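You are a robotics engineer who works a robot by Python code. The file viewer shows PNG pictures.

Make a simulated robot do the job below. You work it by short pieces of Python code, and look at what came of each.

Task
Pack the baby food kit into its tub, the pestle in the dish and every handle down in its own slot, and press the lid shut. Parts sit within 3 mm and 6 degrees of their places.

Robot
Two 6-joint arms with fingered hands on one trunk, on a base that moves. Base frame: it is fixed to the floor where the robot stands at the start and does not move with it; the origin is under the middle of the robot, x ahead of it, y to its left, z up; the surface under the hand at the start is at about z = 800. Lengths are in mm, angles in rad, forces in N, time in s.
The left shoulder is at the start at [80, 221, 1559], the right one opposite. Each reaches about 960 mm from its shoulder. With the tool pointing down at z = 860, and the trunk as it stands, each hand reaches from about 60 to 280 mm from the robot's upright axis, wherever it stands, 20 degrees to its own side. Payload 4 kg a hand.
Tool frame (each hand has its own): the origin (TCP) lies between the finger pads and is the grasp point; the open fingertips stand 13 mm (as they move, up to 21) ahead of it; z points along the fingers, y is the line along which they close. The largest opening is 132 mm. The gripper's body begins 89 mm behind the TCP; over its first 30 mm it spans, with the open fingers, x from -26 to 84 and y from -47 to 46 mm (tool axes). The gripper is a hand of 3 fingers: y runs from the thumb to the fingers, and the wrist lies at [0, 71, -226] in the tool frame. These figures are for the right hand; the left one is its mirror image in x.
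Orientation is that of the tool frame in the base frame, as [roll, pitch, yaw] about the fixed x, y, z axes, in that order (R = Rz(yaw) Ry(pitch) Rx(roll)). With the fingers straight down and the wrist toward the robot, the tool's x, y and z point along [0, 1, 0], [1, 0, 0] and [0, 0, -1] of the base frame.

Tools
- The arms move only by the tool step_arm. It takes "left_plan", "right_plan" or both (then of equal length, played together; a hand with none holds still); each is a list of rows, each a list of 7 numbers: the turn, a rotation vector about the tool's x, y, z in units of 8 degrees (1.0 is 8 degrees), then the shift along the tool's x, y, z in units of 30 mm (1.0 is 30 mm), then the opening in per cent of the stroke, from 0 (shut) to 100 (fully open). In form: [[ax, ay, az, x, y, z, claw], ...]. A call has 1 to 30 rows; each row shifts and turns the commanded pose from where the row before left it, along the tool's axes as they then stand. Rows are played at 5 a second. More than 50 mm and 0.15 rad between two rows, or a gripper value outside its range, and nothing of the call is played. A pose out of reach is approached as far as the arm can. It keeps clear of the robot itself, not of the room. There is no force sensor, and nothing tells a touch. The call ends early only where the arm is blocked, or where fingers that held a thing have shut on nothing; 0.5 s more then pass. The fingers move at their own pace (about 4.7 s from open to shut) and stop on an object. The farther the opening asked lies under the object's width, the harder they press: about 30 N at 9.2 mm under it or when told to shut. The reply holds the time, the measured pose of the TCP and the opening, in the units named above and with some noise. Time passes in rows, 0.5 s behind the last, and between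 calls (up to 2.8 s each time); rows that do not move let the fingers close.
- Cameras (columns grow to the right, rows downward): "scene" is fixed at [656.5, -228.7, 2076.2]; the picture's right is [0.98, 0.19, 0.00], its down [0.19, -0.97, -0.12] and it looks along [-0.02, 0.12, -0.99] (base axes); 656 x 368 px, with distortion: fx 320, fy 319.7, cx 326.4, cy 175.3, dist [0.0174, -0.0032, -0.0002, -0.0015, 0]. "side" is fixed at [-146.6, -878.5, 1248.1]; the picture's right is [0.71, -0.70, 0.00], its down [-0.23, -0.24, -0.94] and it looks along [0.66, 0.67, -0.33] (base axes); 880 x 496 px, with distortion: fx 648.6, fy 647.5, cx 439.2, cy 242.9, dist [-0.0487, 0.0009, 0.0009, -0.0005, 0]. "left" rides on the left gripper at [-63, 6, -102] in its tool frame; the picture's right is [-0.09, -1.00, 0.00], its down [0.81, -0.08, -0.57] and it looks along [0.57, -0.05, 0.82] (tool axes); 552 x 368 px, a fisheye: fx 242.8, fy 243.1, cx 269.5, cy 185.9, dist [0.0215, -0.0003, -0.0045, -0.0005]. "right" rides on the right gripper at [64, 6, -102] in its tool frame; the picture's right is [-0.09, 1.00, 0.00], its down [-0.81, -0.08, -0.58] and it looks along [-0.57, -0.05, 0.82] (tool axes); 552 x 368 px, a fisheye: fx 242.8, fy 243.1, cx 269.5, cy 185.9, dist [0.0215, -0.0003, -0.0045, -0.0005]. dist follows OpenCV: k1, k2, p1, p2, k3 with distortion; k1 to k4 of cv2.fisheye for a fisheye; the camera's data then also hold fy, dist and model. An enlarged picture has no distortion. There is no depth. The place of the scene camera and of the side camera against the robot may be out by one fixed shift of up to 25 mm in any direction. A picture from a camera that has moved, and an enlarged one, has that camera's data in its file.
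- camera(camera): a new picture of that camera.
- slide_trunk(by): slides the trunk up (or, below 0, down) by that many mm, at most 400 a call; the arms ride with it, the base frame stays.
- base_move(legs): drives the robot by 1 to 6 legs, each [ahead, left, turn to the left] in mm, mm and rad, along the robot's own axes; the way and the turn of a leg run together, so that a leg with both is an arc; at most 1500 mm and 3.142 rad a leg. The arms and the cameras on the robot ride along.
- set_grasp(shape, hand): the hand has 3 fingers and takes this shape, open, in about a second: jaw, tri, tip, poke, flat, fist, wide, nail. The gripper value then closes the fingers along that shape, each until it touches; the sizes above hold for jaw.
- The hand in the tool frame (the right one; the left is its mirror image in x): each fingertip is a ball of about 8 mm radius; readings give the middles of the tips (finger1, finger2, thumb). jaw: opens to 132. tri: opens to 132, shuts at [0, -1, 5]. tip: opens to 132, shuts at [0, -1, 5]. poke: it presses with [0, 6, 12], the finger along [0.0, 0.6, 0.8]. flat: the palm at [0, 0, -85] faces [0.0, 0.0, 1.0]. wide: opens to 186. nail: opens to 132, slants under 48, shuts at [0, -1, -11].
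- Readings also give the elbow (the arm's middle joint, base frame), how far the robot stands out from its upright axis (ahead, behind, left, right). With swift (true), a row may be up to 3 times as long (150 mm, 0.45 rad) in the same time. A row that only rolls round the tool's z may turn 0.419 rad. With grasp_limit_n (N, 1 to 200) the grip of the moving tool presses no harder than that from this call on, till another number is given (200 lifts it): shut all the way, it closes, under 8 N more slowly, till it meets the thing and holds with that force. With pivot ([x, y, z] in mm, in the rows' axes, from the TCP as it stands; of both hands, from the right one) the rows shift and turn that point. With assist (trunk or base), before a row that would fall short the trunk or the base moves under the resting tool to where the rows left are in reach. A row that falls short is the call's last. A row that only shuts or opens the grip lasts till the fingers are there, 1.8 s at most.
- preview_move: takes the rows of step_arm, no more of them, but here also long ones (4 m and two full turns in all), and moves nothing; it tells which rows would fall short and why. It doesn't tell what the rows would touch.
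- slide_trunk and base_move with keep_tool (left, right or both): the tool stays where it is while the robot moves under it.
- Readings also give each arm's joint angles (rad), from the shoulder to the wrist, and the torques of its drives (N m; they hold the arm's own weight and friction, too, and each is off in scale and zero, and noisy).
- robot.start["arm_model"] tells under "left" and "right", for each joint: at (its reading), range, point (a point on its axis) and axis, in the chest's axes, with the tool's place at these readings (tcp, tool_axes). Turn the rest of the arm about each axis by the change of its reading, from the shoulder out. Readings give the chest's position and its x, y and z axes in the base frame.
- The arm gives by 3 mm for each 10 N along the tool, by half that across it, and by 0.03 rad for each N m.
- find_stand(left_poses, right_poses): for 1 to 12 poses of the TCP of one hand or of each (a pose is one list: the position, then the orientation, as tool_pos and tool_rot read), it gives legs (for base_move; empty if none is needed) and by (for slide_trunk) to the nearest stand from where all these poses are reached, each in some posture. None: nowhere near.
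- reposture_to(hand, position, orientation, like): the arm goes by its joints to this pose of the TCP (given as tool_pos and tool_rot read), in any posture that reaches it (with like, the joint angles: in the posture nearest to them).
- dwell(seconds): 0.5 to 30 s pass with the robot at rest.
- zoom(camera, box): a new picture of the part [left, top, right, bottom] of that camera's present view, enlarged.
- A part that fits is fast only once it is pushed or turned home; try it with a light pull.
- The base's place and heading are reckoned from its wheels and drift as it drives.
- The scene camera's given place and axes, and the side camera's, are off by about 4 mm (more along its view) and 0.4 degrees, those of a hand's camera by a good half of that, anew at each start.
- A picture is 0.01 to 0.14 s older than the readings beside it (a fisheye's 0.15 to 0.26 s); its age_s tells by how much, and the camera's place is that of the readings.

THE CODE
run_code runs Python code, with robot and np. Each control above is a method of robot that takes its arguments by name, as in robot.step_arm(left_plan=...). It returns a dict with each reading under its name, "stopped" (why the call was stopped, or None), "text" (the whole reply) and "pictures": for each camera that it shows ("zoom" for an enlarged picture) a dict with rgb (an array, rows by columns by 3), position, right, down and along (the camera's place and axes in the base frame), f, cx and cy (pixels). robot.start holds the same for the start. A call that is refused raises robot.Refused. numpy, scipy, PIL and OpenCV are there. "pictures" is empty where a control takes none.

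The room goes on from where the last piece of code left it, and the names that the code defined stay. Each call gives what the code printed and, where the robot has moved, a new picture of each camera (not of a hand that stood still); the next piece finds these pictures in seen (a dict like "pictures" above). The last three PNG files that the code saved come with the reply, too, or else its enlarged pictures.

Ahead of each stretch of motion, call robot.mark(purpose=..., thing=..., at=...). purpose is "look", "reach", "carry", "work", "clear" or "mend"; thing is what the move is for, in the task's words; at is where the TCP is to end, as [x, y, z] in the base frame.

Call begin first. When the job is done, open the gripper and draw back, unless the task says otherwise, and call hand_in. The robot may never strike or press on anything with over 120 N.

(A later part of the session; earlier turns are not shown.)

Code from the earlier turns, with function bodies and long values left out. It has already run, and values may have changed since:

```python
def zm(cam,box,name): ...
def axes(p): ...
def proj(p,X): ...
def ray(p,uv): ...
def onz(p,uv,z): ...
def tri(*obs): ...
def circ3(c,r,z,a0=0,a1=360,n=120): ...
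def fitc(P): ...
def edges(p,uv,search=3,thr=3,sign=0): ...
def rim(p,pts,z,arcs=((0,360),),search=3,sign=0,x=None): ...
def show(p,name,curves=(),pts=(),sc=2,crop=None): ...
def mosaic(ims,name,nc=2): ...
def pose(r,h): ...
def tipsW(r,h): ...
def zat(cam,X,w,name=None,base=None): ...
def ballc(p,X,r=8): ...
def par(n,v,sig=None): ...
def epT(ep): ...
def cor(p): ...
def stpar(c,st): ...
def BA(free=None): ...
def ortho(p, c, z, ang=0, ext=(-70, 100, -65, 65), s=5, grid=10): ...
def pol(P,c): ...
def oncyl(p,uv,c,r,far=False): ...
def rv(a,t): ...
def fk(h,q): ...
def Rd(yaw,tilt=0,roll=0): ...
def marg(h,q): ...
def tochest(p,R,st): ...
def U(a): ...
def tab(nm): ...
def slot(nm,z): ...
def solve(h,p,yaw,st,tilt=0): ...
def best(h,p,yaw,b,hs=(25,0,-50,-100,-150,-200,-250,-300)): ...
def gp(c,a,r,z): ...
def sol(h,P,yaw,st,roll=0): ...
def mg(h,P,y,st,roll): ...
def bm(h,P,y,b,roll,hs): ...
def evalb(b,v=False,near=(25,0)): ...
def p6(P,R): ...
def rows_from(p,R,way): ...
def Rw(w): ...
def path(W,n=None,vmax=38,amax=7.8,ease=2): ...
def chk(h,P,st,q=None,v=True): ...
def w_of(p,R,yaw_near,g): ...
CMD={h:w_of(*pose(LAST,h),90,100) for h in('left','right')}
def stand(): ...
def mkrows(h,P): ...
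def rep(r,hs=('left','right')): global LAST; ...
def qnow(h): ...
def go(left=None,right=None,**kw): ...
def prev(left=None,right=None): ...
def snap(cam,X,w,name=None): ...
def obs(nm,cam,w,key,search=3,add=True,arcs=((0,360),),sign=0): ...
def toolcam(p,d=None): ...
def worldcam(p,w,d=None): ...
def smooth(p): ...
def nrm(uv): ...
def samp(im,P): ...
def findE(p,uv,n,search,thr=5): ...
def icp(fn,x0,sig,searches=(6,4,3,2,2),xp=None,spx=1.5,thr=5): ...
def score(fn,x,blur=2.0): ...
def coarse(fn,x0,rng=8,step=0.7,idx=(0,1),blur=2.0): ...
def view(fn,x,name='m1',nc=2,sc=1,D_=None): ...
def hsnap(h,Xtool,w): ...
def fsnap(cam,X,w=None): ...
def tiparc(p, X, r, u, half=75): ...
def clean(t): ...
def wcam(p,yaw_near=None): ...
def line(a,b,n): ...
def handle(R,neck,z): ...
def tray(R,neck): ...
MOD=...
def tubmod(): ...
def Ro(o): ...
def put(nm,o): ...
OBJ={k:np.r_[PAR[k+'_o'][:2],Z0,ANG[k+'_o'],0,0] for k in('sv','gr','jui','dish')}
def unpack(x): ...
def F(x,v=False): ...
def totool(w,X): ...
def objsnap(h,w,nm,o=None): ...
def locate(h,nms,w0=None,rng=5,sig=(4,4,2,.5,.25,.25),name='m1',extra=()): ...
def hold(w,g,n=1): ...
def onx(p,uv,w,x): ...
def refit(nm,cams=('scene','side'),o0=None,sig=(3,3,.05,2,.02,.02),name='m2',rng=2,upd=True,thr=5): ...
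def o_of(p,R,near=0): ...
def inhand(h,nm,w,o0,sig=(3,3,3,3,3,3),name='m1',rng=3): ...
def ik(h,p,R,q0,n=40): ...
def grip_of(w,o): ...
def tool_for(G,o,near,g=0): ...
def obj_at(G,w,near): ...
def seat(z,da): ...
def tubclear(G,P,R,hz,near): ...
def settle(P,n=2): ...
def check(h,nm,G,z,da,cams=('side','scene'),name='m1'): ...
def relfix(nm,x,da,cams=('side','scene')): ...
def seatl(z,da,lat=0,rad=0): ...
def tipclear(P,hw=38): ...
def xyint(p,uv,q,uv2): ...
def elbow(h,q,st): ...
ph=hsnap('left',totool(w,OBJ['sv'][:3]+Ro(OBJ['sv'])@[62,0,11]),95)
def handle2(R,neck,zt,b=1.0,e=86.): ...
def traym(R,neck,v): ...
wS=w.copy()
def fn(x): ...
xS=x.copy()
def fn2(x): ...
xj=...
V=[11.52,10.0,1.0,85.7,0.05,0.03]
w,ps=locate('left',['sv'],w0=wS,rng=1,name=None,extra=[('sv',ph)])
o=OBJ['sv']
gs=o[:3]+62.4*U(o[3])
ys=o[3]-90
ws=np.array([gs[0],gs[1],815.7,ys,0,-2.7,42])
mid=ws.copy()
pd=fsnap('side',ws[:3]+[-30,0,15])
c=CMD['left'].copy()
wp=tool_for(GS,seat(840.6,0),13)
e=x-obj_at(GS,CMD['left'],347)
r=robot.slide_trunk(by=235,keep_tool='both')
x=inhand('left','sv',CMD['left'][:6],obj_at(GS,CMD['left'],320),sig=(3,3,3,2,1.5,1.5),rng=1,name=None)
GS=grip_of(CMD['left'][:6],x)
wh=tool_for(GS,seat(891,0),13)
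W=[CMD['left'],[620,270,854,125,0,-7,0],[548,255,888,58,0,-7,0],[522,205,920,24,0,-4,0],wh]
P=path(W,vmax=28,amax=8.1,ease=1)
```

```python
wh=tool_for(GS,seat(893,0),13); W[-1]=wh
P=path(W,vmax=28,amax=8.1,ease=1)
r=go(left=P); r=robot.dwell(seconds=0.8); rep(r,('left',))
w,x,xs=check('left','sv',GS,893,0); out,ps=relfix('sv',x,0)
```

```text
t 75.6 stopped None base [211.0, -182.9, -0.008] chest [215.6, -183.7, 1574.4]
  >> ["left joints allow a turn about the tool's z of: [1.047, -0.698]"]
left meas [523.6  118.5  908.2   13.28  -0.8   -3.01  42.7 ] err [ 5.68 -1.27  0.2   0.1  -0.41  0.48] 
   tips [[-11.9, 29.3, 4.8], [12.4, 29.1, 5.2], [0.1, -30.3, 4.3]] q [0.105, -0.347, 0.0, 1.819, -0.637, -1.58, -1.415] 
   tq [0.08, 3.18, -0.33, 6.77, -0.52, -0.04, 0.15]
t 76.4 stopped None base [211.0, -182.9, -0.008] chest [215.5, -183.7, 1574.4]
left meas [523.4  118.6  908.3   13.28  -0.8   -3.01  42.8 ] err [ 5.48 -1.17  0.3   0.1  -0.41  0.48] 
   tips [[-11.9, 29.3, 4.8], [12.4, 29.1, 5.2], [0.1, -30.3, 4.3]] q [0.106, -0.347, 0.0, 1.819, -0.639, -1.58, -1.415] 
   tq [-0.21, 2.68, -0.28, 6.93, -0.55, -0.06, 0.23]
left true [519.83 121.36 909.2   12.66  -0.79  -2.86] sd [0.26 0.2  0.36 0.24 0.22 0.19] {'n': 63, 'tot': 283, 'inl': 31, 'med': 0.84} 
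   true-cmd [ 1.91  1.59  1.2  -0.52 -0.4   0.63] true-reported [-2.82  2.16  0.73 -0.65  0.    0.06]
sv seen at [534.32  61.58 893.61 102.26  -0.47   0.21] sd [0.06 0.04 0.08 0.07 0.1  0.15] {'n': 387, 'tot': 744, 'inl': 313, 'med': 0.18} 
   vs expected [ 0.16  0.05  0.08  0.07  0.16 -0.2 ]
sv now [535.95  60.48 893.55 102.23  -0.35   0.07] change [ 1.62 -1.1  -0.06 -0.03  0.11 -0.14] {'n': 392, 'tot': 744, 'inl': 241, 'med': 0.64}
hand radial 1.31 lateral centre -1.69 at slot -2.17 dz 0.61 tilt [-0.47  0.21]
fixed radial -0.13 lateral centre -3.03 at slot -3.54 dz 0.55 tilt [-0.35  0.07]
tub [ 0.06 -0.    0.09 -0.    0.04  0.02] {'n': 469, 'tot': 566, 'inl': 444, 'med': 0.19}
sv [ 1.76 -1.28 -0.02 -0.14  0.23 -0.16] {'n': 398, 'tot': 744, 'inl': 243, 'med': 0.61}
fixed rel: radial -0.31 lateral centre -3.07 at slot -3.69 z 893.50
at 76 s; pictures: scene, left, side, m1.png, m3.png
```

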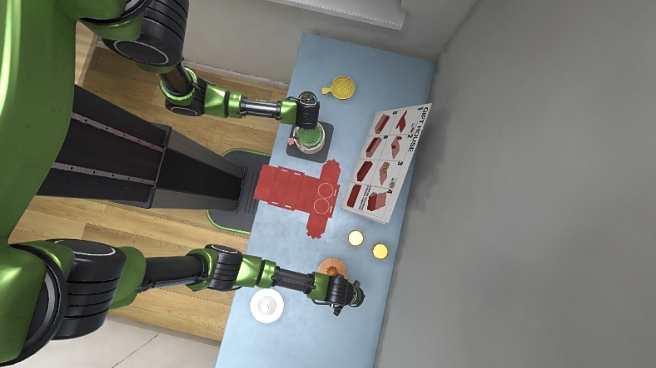

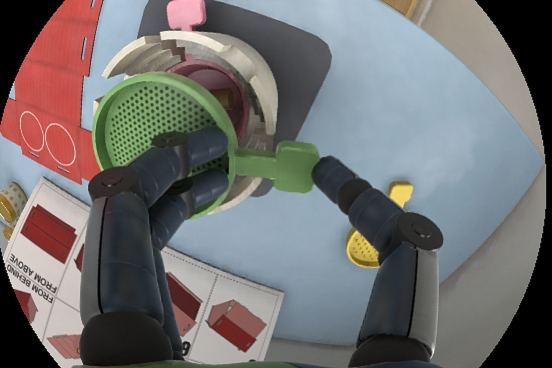

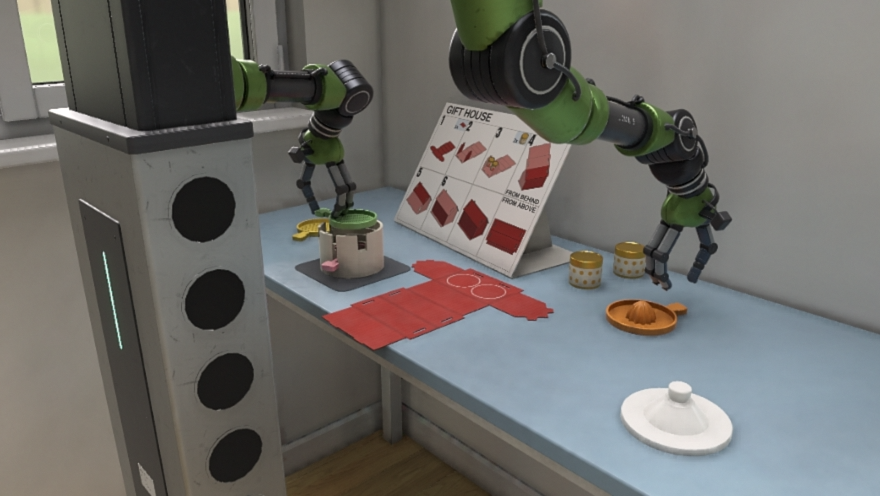

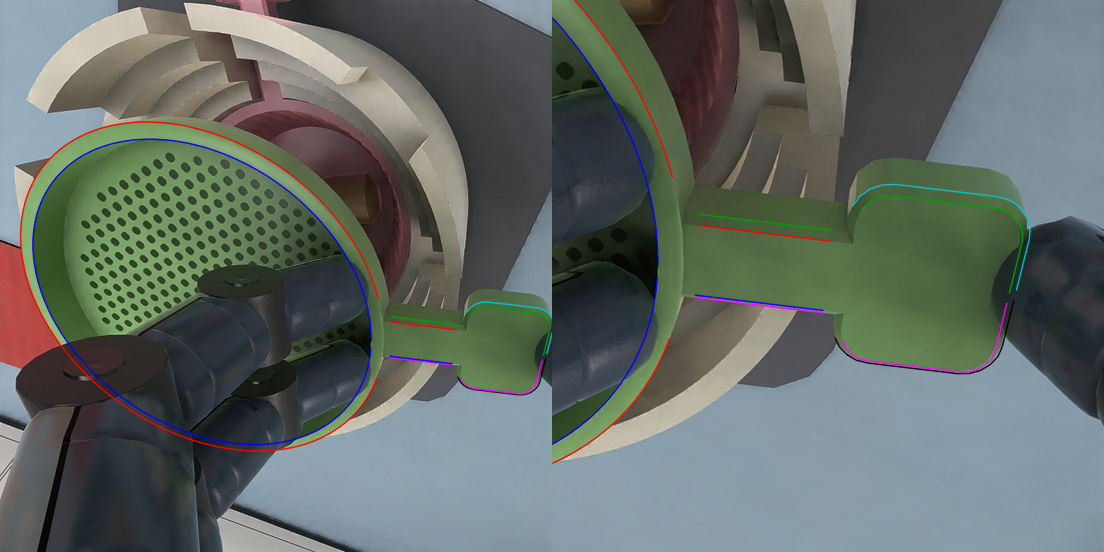

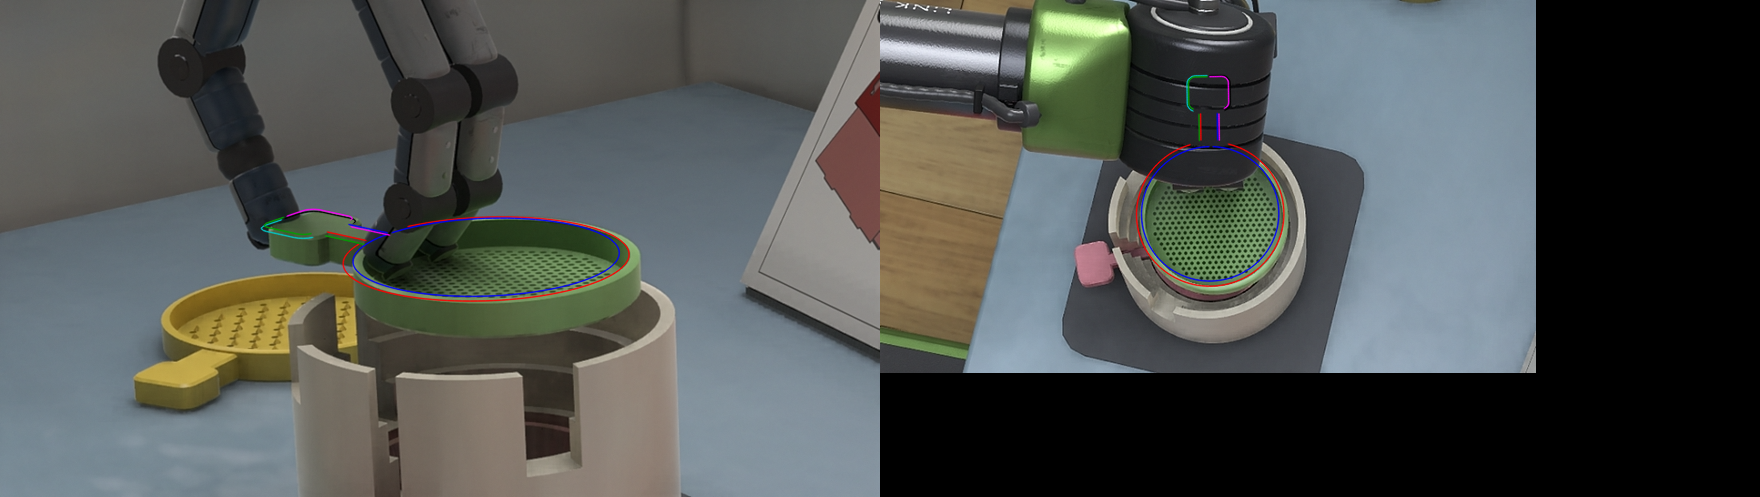

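```python
def check(h,nm,G,z,da,cams=('side','scene'),name='m1',rng=8):
    w,ps=locate(h,['tub'],name='m2',rng=rng)
    x=inhand(h,nm,w,obj_at(G,w,OBJ['tub'][3]+da),name=name,rng=1); s=seat(z,da)
    xs=refit(nm,cams,o0=x,sig=(.7,.7,.7,.5,.5,.5),name='m3',upd=False,rng=1.5)
    for k,v in(('hand',x),('fixed',xs)):
        d=(v[:3]-s[:3])@Ro(s); print(k,'radial %.2f lateral centre %.2f at slot %.2f dz %.2f'%(d[0],d[1],d[1]+58*np.radians(v[3]-s[3]),d[2]),'tilt',v[4:])
    return w,x,xs
w,x,xs=check('left','sv',GS,893,0,name=None)
```

```text
left true [522.55 118.38 909.13  13.49  -0.72  -3.  ] sd [0.13 0.11 0.19 0.08 0.16 0.13] {'n': 154, 'tot': 283, 'inl': 140, 'med': 0.18} 
   true-cmd [ 4.63 -1.39  1.14  0.31 -0.33  0.49] true-reported [-0.11 -0.83  0.66  0.18  0.08 -0.08]
sv seen at [537.94  58.79 893.69 103.1   -0.33   0.12] sd [0.07 0.04 0.08 0.07 0.1  0.15] {'n': 385, 'tot': 744, 'inl': 309, 'med': 0.18} 
   vs expected [ 0.16  0.05  0.09  0.07  0.16 -0.21]
sv now [538.54  58.5  892.95 103.35  -0.59  -0.17] change [ 0.6  -0.28 -0.74  0.25 -0.25 -0.29] {'n': 498, 'tot': 744, 'inl': 411, 'med': 0.36}
hand radial -2.22 lateral centre -4.60 at slot -4.24 dz 0.69 tilt [-0.33  0.12]
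fixed radial -2.62 lateral centre -5.12 at slot -4.50 dz -0.05 tilt [-0.59 -0.17]
at 76 s; pictures: m2.png, m3.png
```

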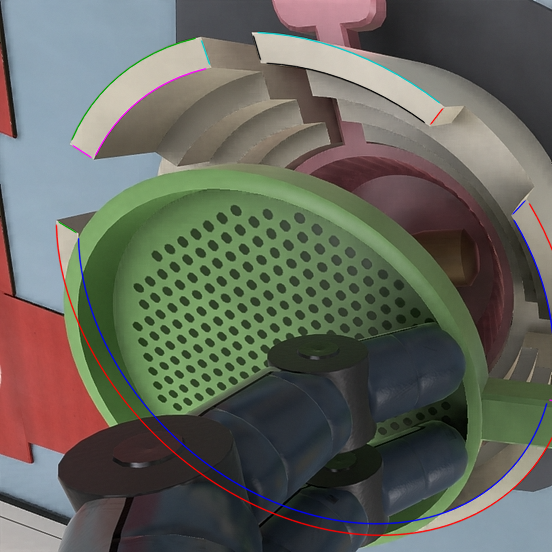

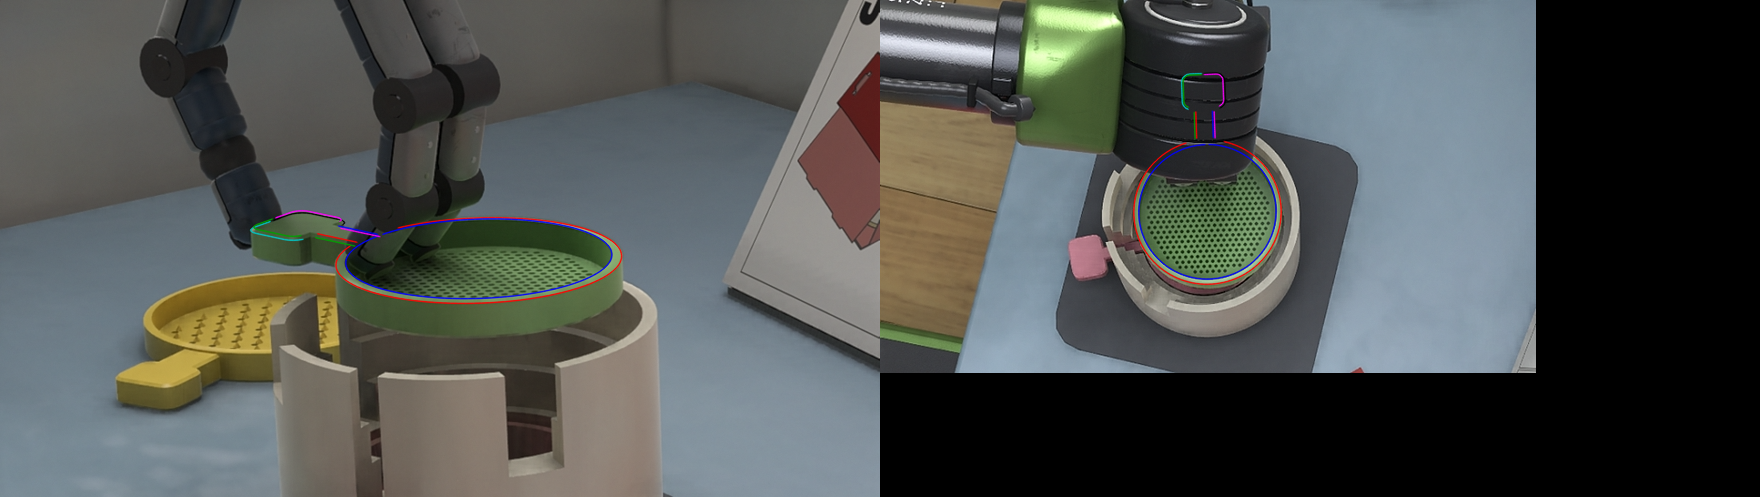

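```python
GS=grip_of(w,.65*x+.35*xs); CMD['left'][:6]=w
P=settle(path([CMD['left'],tool_for(GS,seat(887,0),13)],vmax=4),3)
r=go(left=P)
w,x,xs=check('left','sv',GS,887,0,rng=4)
```

```text
t 78.0 stopped None base [211.0, -182.9, -0.008] chest [215.4, -183.7, 1574.4]
  >> ["left joints allow a turn about the tool's z of: [1.047, -0.873]"]
left meas [516.4  120.2  899.6   12.75  -0.52  -3.36  42.8 ] err [-1.4   0.34 -2.65 -0.29  0.18  0.06] 
   tips [[-11.9, 29.3, 4.8], [12.4, 29.1, 5.2], [0.1, -30.3, 4.3]] q [0.119, -0.361, 0.0, 1.806, -0.634, -1.538, -1.414] 
   tq [-0.46, 2.94, -0.72, 6.62, -0.56, -0.05, 0.23]
left true [516.66 119.59 900.8   13.01  -0.4   -3.38] sd [0.11 0.08 0.16 0.08 0.11 0.09] {'n': 199, 'tot': 283, 'inl': 180, 'med': 0.15} 
   true-cmd [-1.14 -0.27 -1.45 -0.03  0.31  0.03] true-reported [ 0.83 -1.04  1.69  0.2   0.07 -0.  ]
sv seen at [531.64  59.83 885.84 102.68  -0.02  -0.2 ] sd [0.06 0.04 0.07 0.06 0.09 0.15] {'n': 402, 'tot': 744, 'inl': 341, 'med': 0.16} 
   vs expected [-0.25  0.14  0.32 -0.04  0.02  0.1 ]
sv now [532.31  59.34 885.15 102.89  -0.19  -0.5 ] change [ 0.67 -0.48 -0.69  0.21 -0.18 -0.3 ] {'n': 513, 'tot': 744, 'inl': 419, 'med': 0.38}
hand radial 0.19 lateral centre 1.31 at slot 1.26 dz -1.16 tilt [-0.02 -0.2 ]
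fixed radial -0.43 lateral centre 0.77 at slot 0.92 dz -1.85 tilt [-0.19 -0.5 ]
at 78 s; pictures: scene, left, side, m2.png, m1.png, m3.png
```

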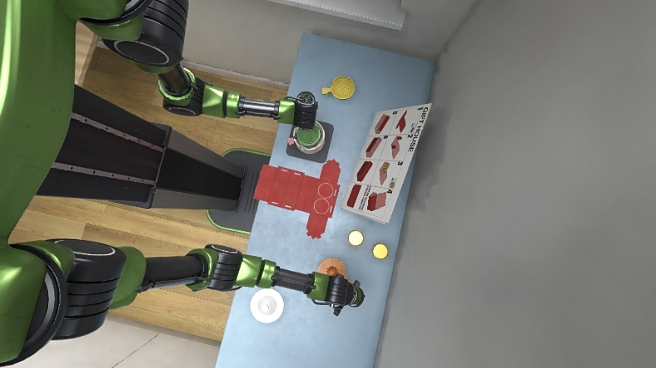

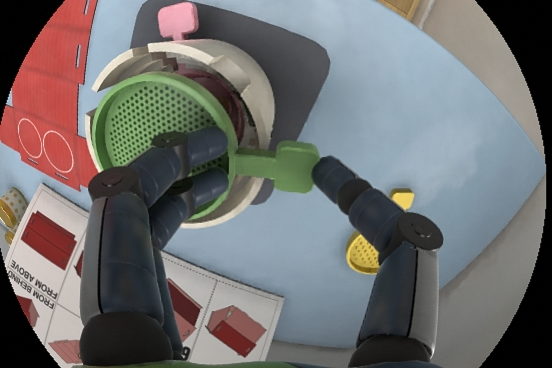

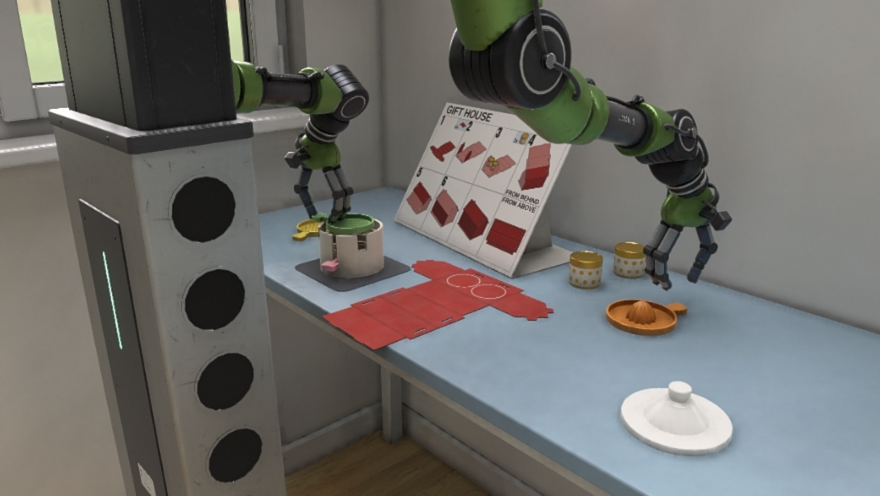

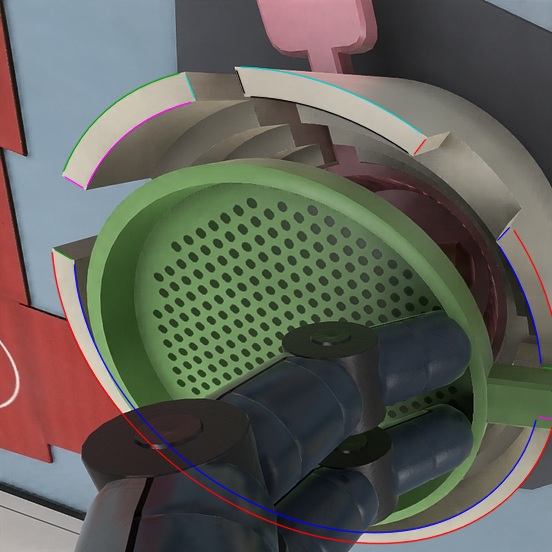

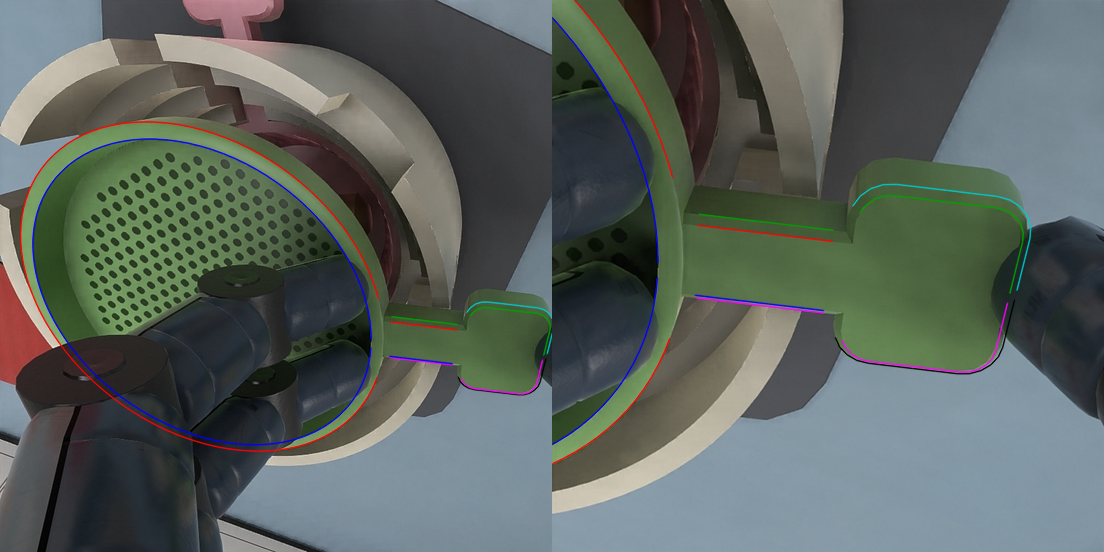

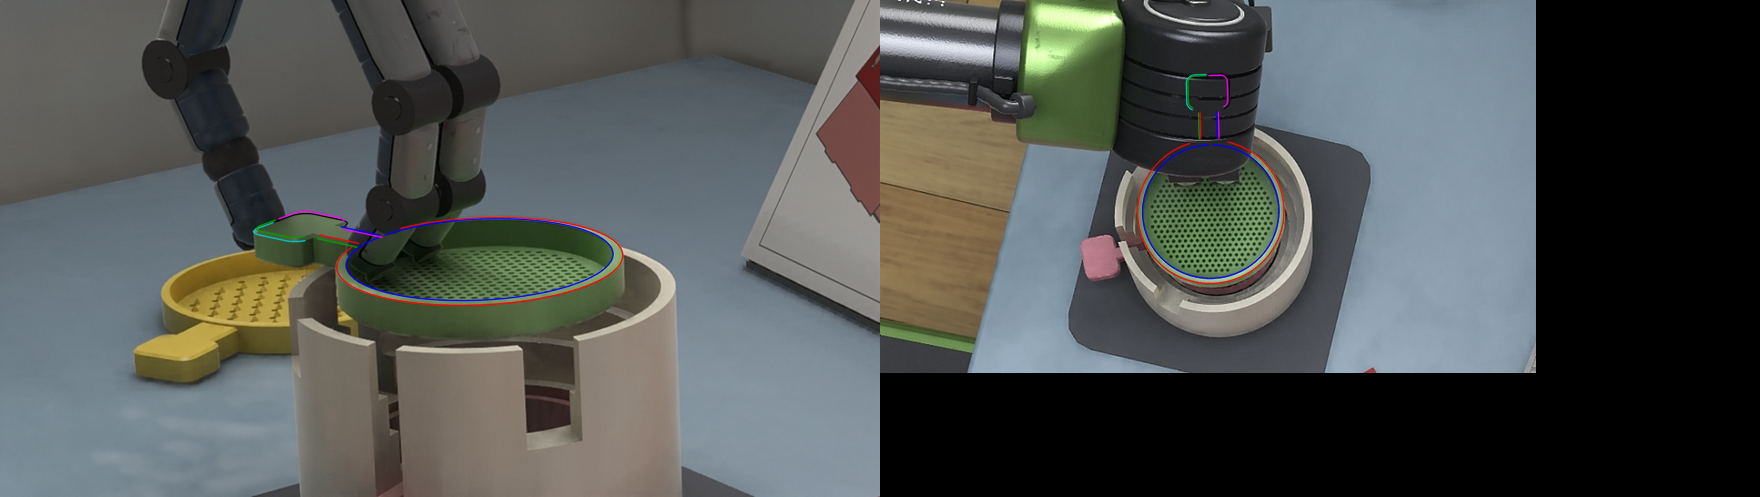

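```python
P=np.array([tool_for(GS,seatl(z,0,-.7),13) for z in(886.6,885.3,883.5,881.5)]); P=settle(P,1)
r=go(left=P)
w,x,xs=check('left','sv',GS,881.5,0,rng=4)
```

```text
t 79.4 stopped None base [211.0, -182.9, -0.008] chest [215.4, -183.7, 1574.4]
  >> ["left joints allow a turn about the tool's z of: [1.047, -0.873]"]
left meas [518.9  120.2  894.8   12.75  -0.52  -3.36  42.8 ] err [ 0.41  0.19 -1.95 -0.29  0.18  0.06] 
   tips [[-11.9, 29.3, 4.8], [12.4, 29.1, 5.2], [0.1, -30.3, 4.3]] q [0.119, -0.356, 0.0, 1.785, -0.635, -1.525, -1.405] 
   tq [-0.09, 2.92, -1.05, 5.97, -0.56, -0.06, 0.2]
left true [517.77 120.19 895.93  13.02  -0.34  -3.42] sd [0.1  0.07 0.15 0.07 0.11 0.09] {'n': 206, 'tot': 283, 'inl': 193, 'med': 0.13} 
   true-cmd [-0.72  0.18 -0.81 -0.02  0.36  0.  ] true-reported [-0.72 -1.69  1.28  0.23  0.09 -0.06]
sv seen at [532.78  60.42 881.   102.69   0.03  -0.26] sd [0.06 0.04 0.07 0.06 0.09 0.15] {'n': 418, 'tot': 744, 'inl': 355, 'med': 0.16} 
   vs expected [-0.24  0.13  0.31 -0.05  0.04  0.09]
sv now [533.87  59.25 880.94 102.62   0.28   0.15] change [ 1.09 -1.16 -0.06 -0.07  0.25  0.41] {'n': 438, 'tot': 744, 'inl': 308, 'med': 0.43}
hand radial 0.51 lateral centre 0.07 at slot 0.02 dz -0.50 tilt [ 0.03 -0.26]
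fixed radial -0.86 lateral centre -0.73 at slot -0.85 dz -0.56 tilt [0.28 0.15]
at 79 s; pictures: scene, left, side, m2.png, m1.png, m3.png
```

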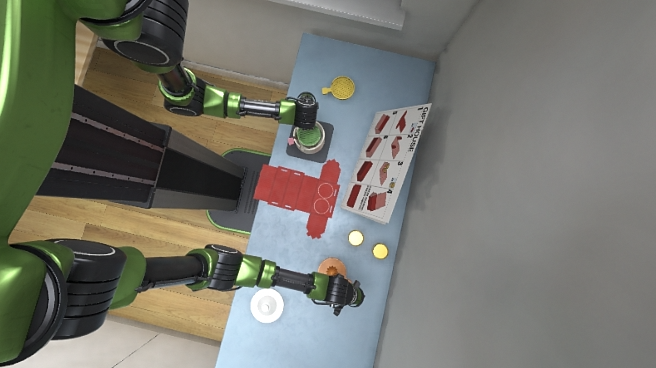

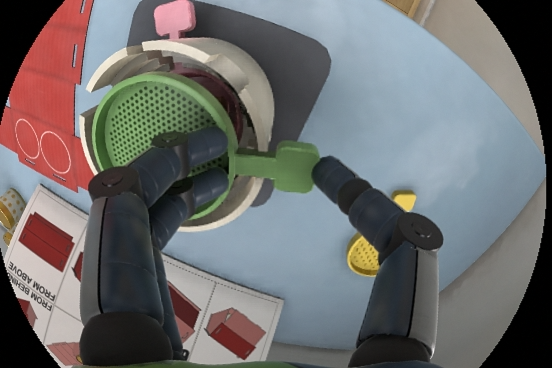

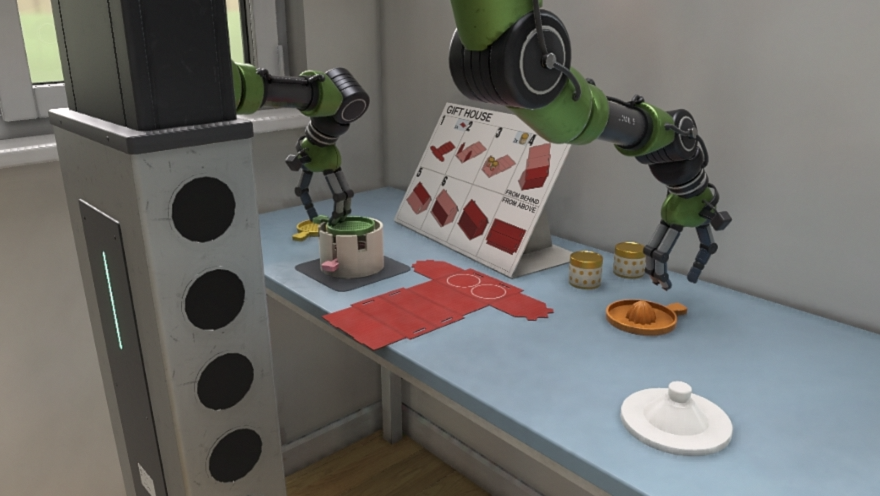

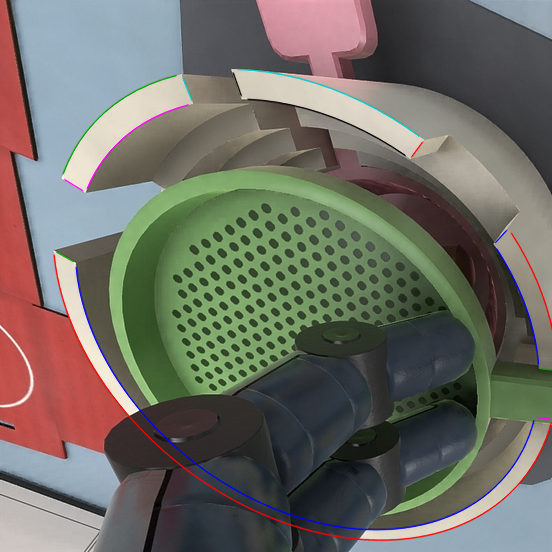

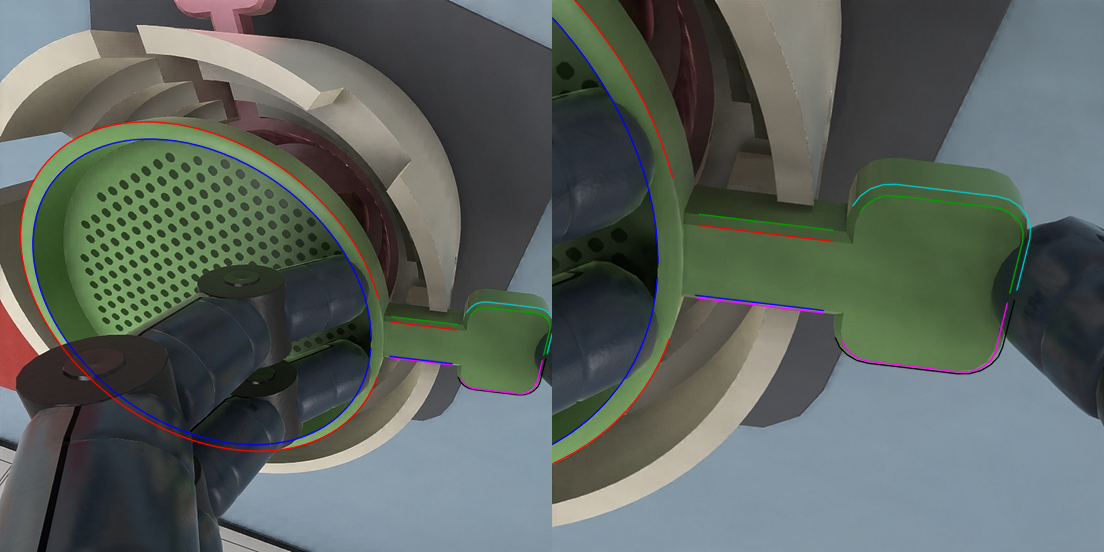

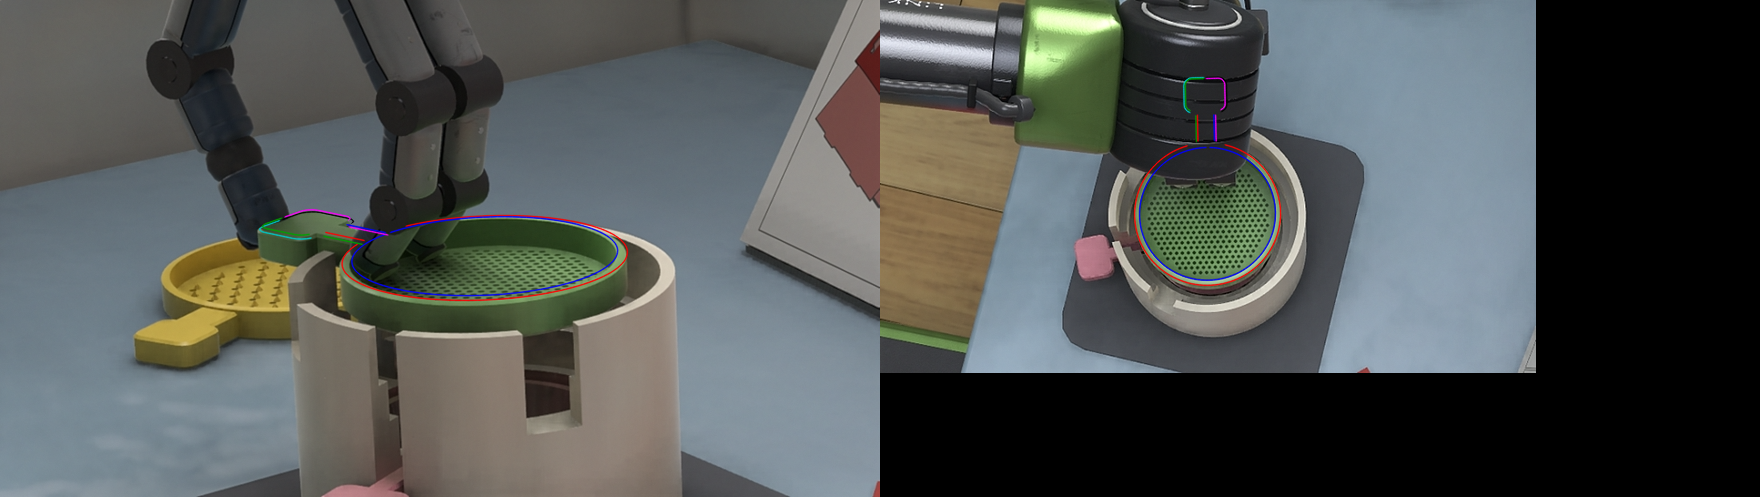

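```python
P=path([CMD['left'],tool_for(GS,seatl(850.5,0,-.55),13)],vmax=8)
r=go(left=P)
w,x,xs=check('left','sv',GS,850.5,0,cams=('scene',),rng=4)
if x[2]<852.3 and np.abs(x[4:]).max()<.9:
    P=settle(path([CMD['left'],tool_for(GS,seatl(841,0,-.55),13)],vmax=6),1)
    r=go(left=P)
    w,x,xs=check('left','sv',GS,841,0,cams=('scene',),rng=4)
```

```text
t 81.2 stopped None base [211.0, -182.9, -0.008] chest [215.4, -183.7, 1574.4]
  >> ["left joints allow a turn about the tool's z of: [1.047, -1.222]"]
left meas [518.2  118.8  863.3   12.75  -0.52  -3.36  42.8 ] err [-0.14 -1.18 -2.45 -0.29  0.18  0.06] 
   tips [[-11.9, 29.3, 4.8], [12.4, 29.1, 5.2], [0.1, -30.3, 4.3]] q [0.12, -0.332, 0.0, 1.672, -0.639, -1.454, -1.353] 
   tq [-0.85, 3.68, -0.49, 6.07, -0.6, -0.21, 0.27]
left true [517.01 120.12 864.1   13.    -0.39  -3.4 ] sd [0.1  0.06 0.11 0.08 0.08 0.07] {'n': 230, 'tot': 283, 'inl': 220, 'med': 0.14} 
   true-cmd [-1.33  0.14 -1.65 -0.05  0.31  0.02] true-reported [-0.48 -1.05  0.9   0.25 -0.   -0.01]
sv seen at [532.07  60.27 849.02 102.58   0.17  -0.23] sd [0.07 0.04 0.08 0.07 0.1  0.16] {'n': 354, 'tot': 744, 'inl': 268, 'med': 0.3} 
   vs expected [-0.15  0.06  0.18 -0.13  0.19  0.08]
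sv now [533.27  59.51 848.85 102.54  -0.04  -0.14] change [ 1.2  -0.76 -0.17 -0.04 -0.21  0.09] {'n': 197, 'tot': 372, 'inl': 172, 'med': 0.34}
hand radial 0.53 lateral centre 0.80 at slot 0.64 dz -1.48 tilt [ 0.17 -0.23]
fixed radial -0.48 lateral centre -0.20 at slot -0.40 dz -1.65 tilt [-0.04 -0.14]
t 82.3 stopped None base [211.0, -182.9, -0.008] chest [215.2, -183.8, 1574.4]
  >> ["left joints allow a turn about the tool's z of: [1.047, -1.396]"]
left meas [517.4  119.5  855.5   12.75  -0.52  -3.36  43.1 ] err [-0.94 -0.48 -0.75 -0.29  0.18  0.06] 
   tips [[-11.9, 29.3, 4.8], [12.0, 27.7, 4.9], [0.1, -30.3, 4.3]] q [0.119, -0.325, 0.0, 1.644, -0.641, -1.438, -1.339] 
   tq [-0.17, 2.71, -0.28, 5.26, -0.24, 0.08, 0.21]
left true [517.6  119.44 856.73  13.01  -0.36  -3.39] sd [0.1  0.07 0.11 0.08 0.08 0.07] {'n': 232, 'tot': 283, 'inl': 216, 'med': 0.14} 
   true-cmd [-0.74 -0.54  0.48 -0.03  0.34  0.03] true-reported [ 1.81 -1.71  2.18  0.28  0.07 -0.06]
sv seen at [532.6   59.65 841.9  102.67   0.2    0.01] sd [0.07 0.04 0.07 0.07 0.11 0.16] {'n': 339, 'tot': 744, 'inl': 259, 'med': 0.24} 
   vs expected [-0.23  0.11  0.44 -0.06  0.24  0.35]
sv now [533.38  58.72 841.85 102.5   -0.11   0.12] change [ 0.79 -0.93 -0.05 -0.17 -0.32  0.11] {'n': 207, 'tot': 372, 'inl': 167, 'med': 0.32}
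hand radial -0.19 lateral centre 0.42 at slot 0.35 dz 0.90 tilt [0.2  0.01]
fixed radial -1.28 lateral centre -0.14 at slot -0.39 dz 0.85 tilt [-0.11  0.12]
at 82 s; pictures: scene, left, side, m2.png, m1.png, m3.png
```

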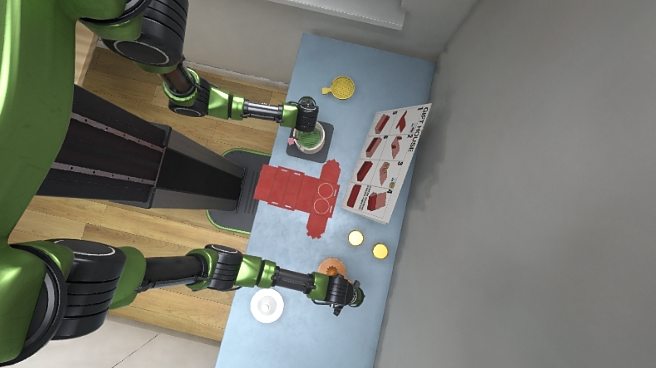

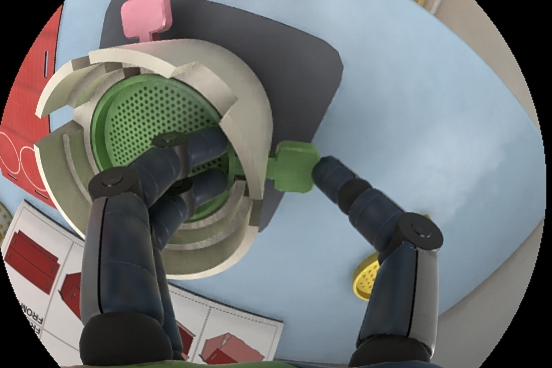

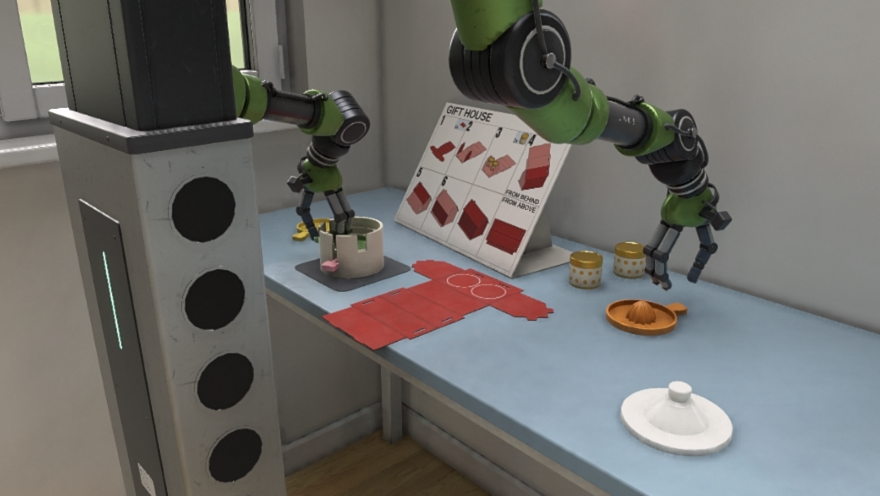

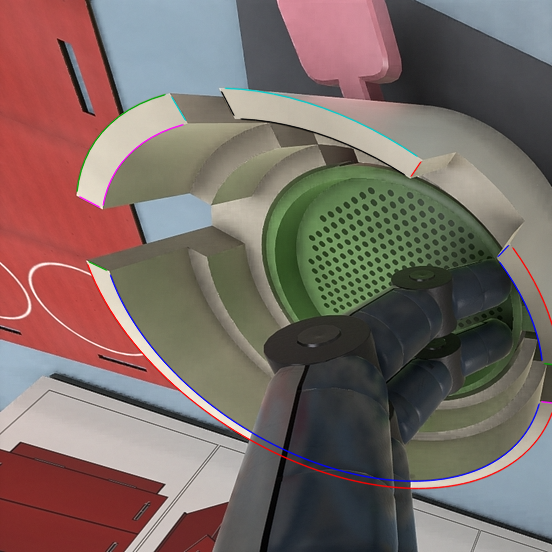

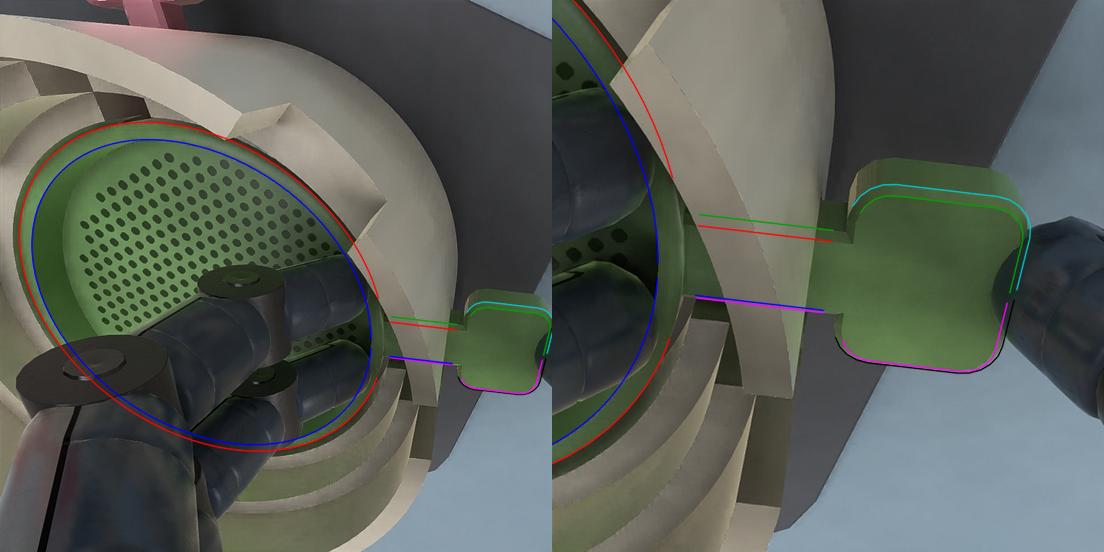

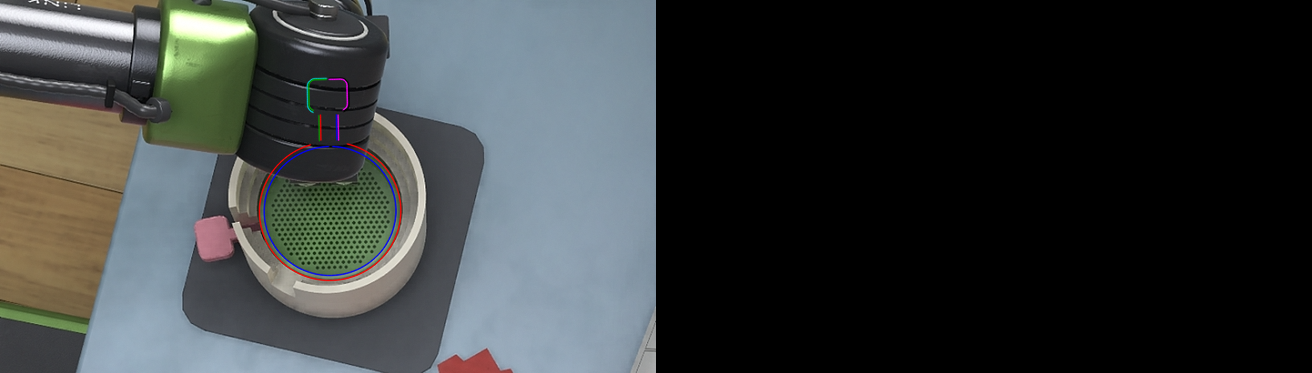

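```python
refit('gr',('scene','side'),name=None)
c=CMD['left'].copy(); o=OBJ['gr']; gg=o[:3]+65*U(o[3]); yg=o[3]-90
c1=c.copy(); c1[2]+=1.5; c1[6]=41; up=c1.copy(); up[2]=912
P1=np.vstack([[c1],[c1],path([c1,up],vmax=22,ease=1)])
P2=settle(path([up,[526,175,916,30,0,-4,40],[552,255,872,85,0,-4,38],[gg[0],gg[1],836,yg,0,-2.7,38]],vmax=30,amax=8,ease=2),3)
prev(left=np.vstack([P1,P2]))
robot.mark(purpose='clear',thing='sieve',at=[float(v) for v in up[:3]])
r=go(left=P1)
if r['stopped'] is None and r['left_gripper_width']>50:
    robot.mark(purpose='reach',thing='grater',at=[float(gg[0]),float(gg[1]),816])
    r=go(left=P2)
    refit('tub',name=None); refit('sv',o0=seat(841.5,0),sig=(1,1,1,1,.5,.5),name='m2')
    w,ps=locate('left',['gr'],rng=7)
```

```text
gr now [622.96 299.01 800.96 200.58  -0.01  -0.  ] change [-0.1   0.21  0.07 -0.97 -0.01 -0.  ] {'n': 542, 'tot': 704, 'inl': 432, 'med': 0.48}
left rows 24 worst (np.float64(0.12), 6, 16) end [0.15 6.  ] min j4 1.05 max step [0.09 0.05 0.09 0.06 0.05 0.12]
every row is in reach
left fingertips at the last pose, as now bent (base frame): [[594.0, 275.0, 830.0], [584.0, 297.0, 830.0], [534.0, 265.0, 828.0]]
t 84.1 stopped None base [211.0, -182.9, -0.008] chest [215.4, -183.7, 1574.4]
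  >> ["left joints allow a turn about the tool's z of: [1.047, -0.698]"]
left meas [517.4  120.2  909.7   12.75  -0.52  -3.36  53.8 ] err [-0.94  0.22 -2.3  -0.29  0.18  0.06] 
   tips [[-12.6, 34.8, 5.3], [11.8, 35.0, 5.0], [-0.2, -36.2, 3.9]] q [0.122, -0.367, 0.0, 1.84, -0.634, -1.559, -1.433] 
   tq [-0.32, 2.82, -0.32, 7.09, -0.57, -0.02, 0.1]
t 87.8 stopped None base [211.0, -182.9, -0.008] chest [216.3, -182.3, 1574.9]
  >> ["left joints allow a turn about the tool's z of: [2.618, -3.491]"]
left meas [561.5  274.6  833.2  110.23   0.06  -2.9   51.6 ] err [-0.61 -1.56 -2.8  -0.34  0.06 -0.2 ] 
   tips [[-12.1, 32.7, 5.4], [11.8, 32.9, 5.3], [0.0, -35.0, 3.9]] q [0.684, 0.175, 0.0, 1.059, -0.201, -1.848, -0.318] 
   tq [-0.23, 12.31, -0.31, 5.41, -0.24, -0.39, 0.17]
tub now [532.97  59.93 801.44 102.74   0.02   0.02] change [ 0.01 -0.    0.    0.    0.    0.  ] {'n': 566, 'tot': 566, 'inl': 555, 'med': 0.2}
sv now [532.93  59.64 841.29 102.66   0.04  -0.08] change [-0.05 -0.29 -0.21 -0.08  0.04 -0.08] {'n': 460, 'tot': 744, 'inl': 344, 'med': 0.33}
left true [562.21 276.58 833.41 110.38   0.17  -2.81] sd [0.1  0.11 0.2  0.09 0.15 0.11] {'n': 277, 'tot': 352, 'inl': 251, 'med': 0.13} 
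   true-cmd [ 0.1   0.42 -2.59 -0.2   0.17 -0.11] true-reported [ 0.91 -0.67 -0.65  0.   -0.05  0.13]
at 88 s; pictures: scene, left, side, m2.png, m1.png
```

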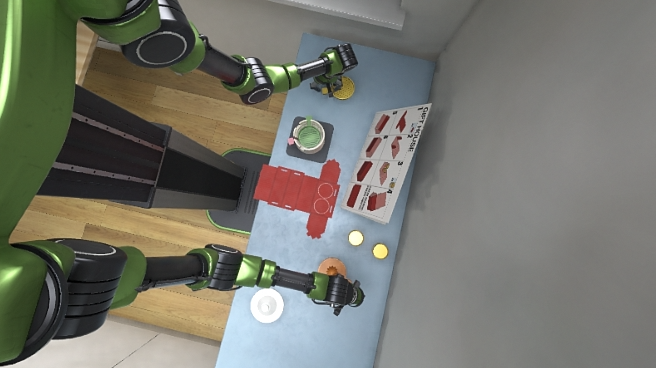

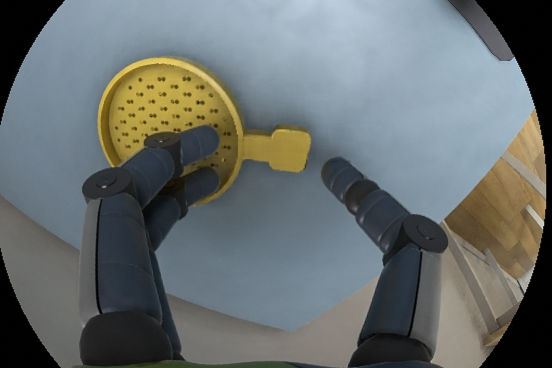

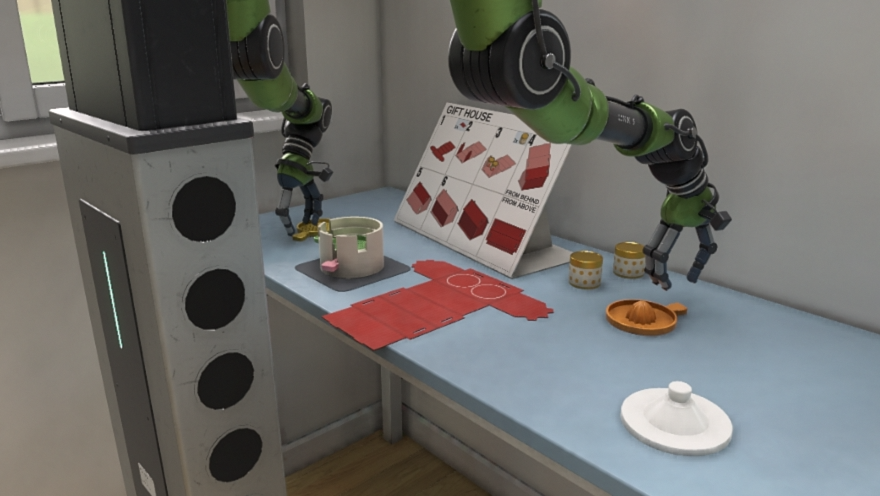

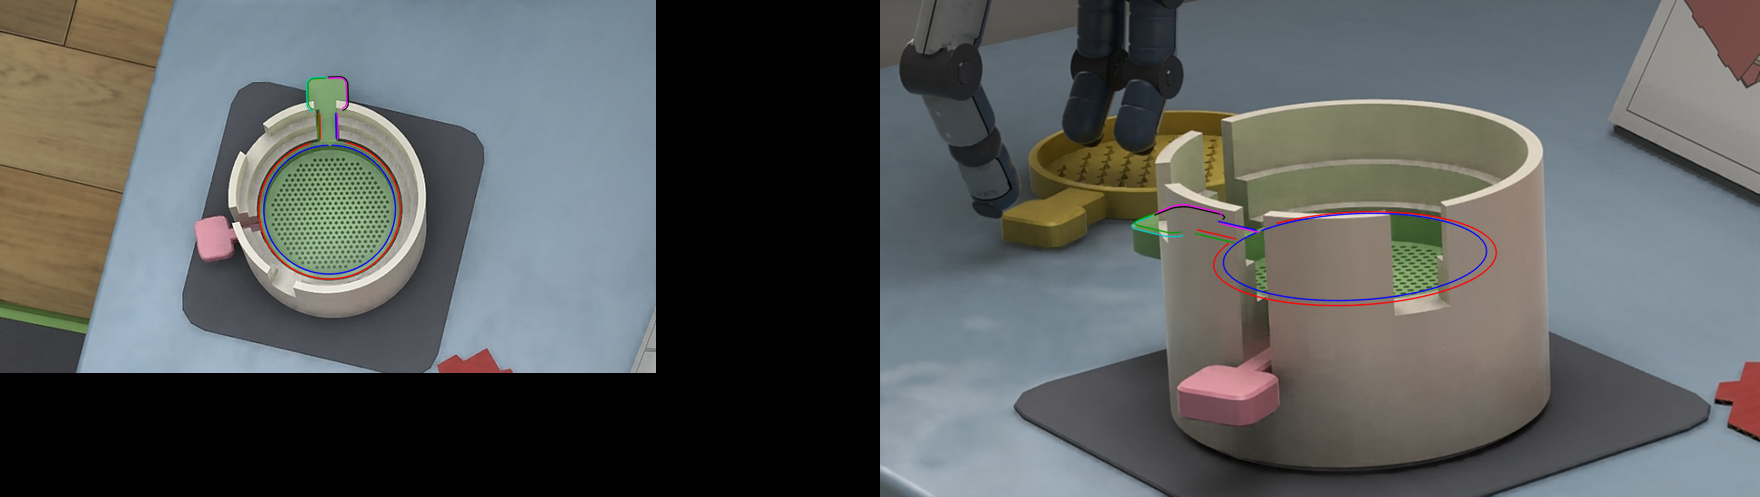

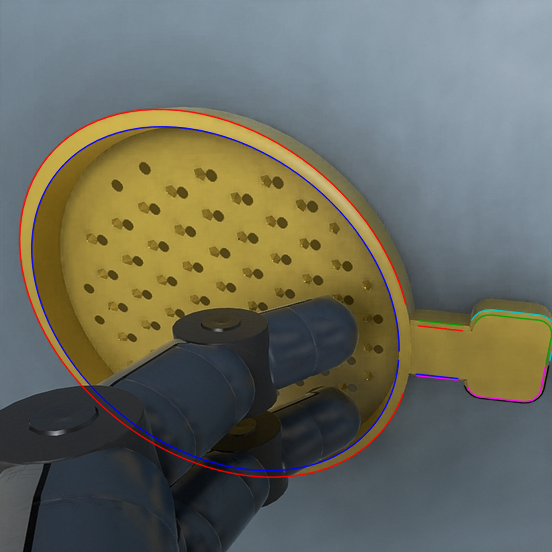

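```python
CMD['left'][:6]=w; wg=np.array([gg[0],gg[1],815.7,yg,0,-2.7,38])
P=path([CMD['left'],wg],vmax=7); P=np.vstack([settle(P,2),hold(wg,0)])
r=go(left=P,grasp_limit_n=15)
x=inhand('left','gr',CMD['left'][:6],OBJ['gr'],sig=(3,3,3,2,1.5,1.5))
pd=fsnap('side',wg[:3]+[20,0,15]); show(pd,'m2',sc=2,crop=(220,130,620,400));
```

```text
t 90.3 stopped None base [211.0, -182.9, -0.008] chest [216.4, -182.2, 1574.9]
  >> ["left joints allow a turn about the tool's z of: [2.618, -3.316]"]
left meas [562.9  275.6  816.2  110.66  -0.4   -2.78  39.1 ] err [ 0.79 -0.56  0.5   0.08 -0.4  -0.08] 
   tips [[-11.7, 27.1, 4.6], [12.1, 27.3, 5.4], [0.9, -26.8, 2.6]] q [0.684, 0.208, 0.0, 0.958, -0.19, -1.785, -0.302] 
   tq [-0.37, 11.73, 0.22, 5.1, -0.16, -0.29, 0.22]
gr seen at [621.69 298.77 800.49 200.33   0.    -0.12] sd [0.03 0.06 0.07 0.06 0.09 0.13] {'n': 406, 'tot': 704, 'inl': 340, 'med': 0.22} 
   vs expected [-1.27 -0.24 -0.47 -0.25  0.02 -0.11]
at 90 s; pictures: scene, left, side, m1.png, m2.png
```

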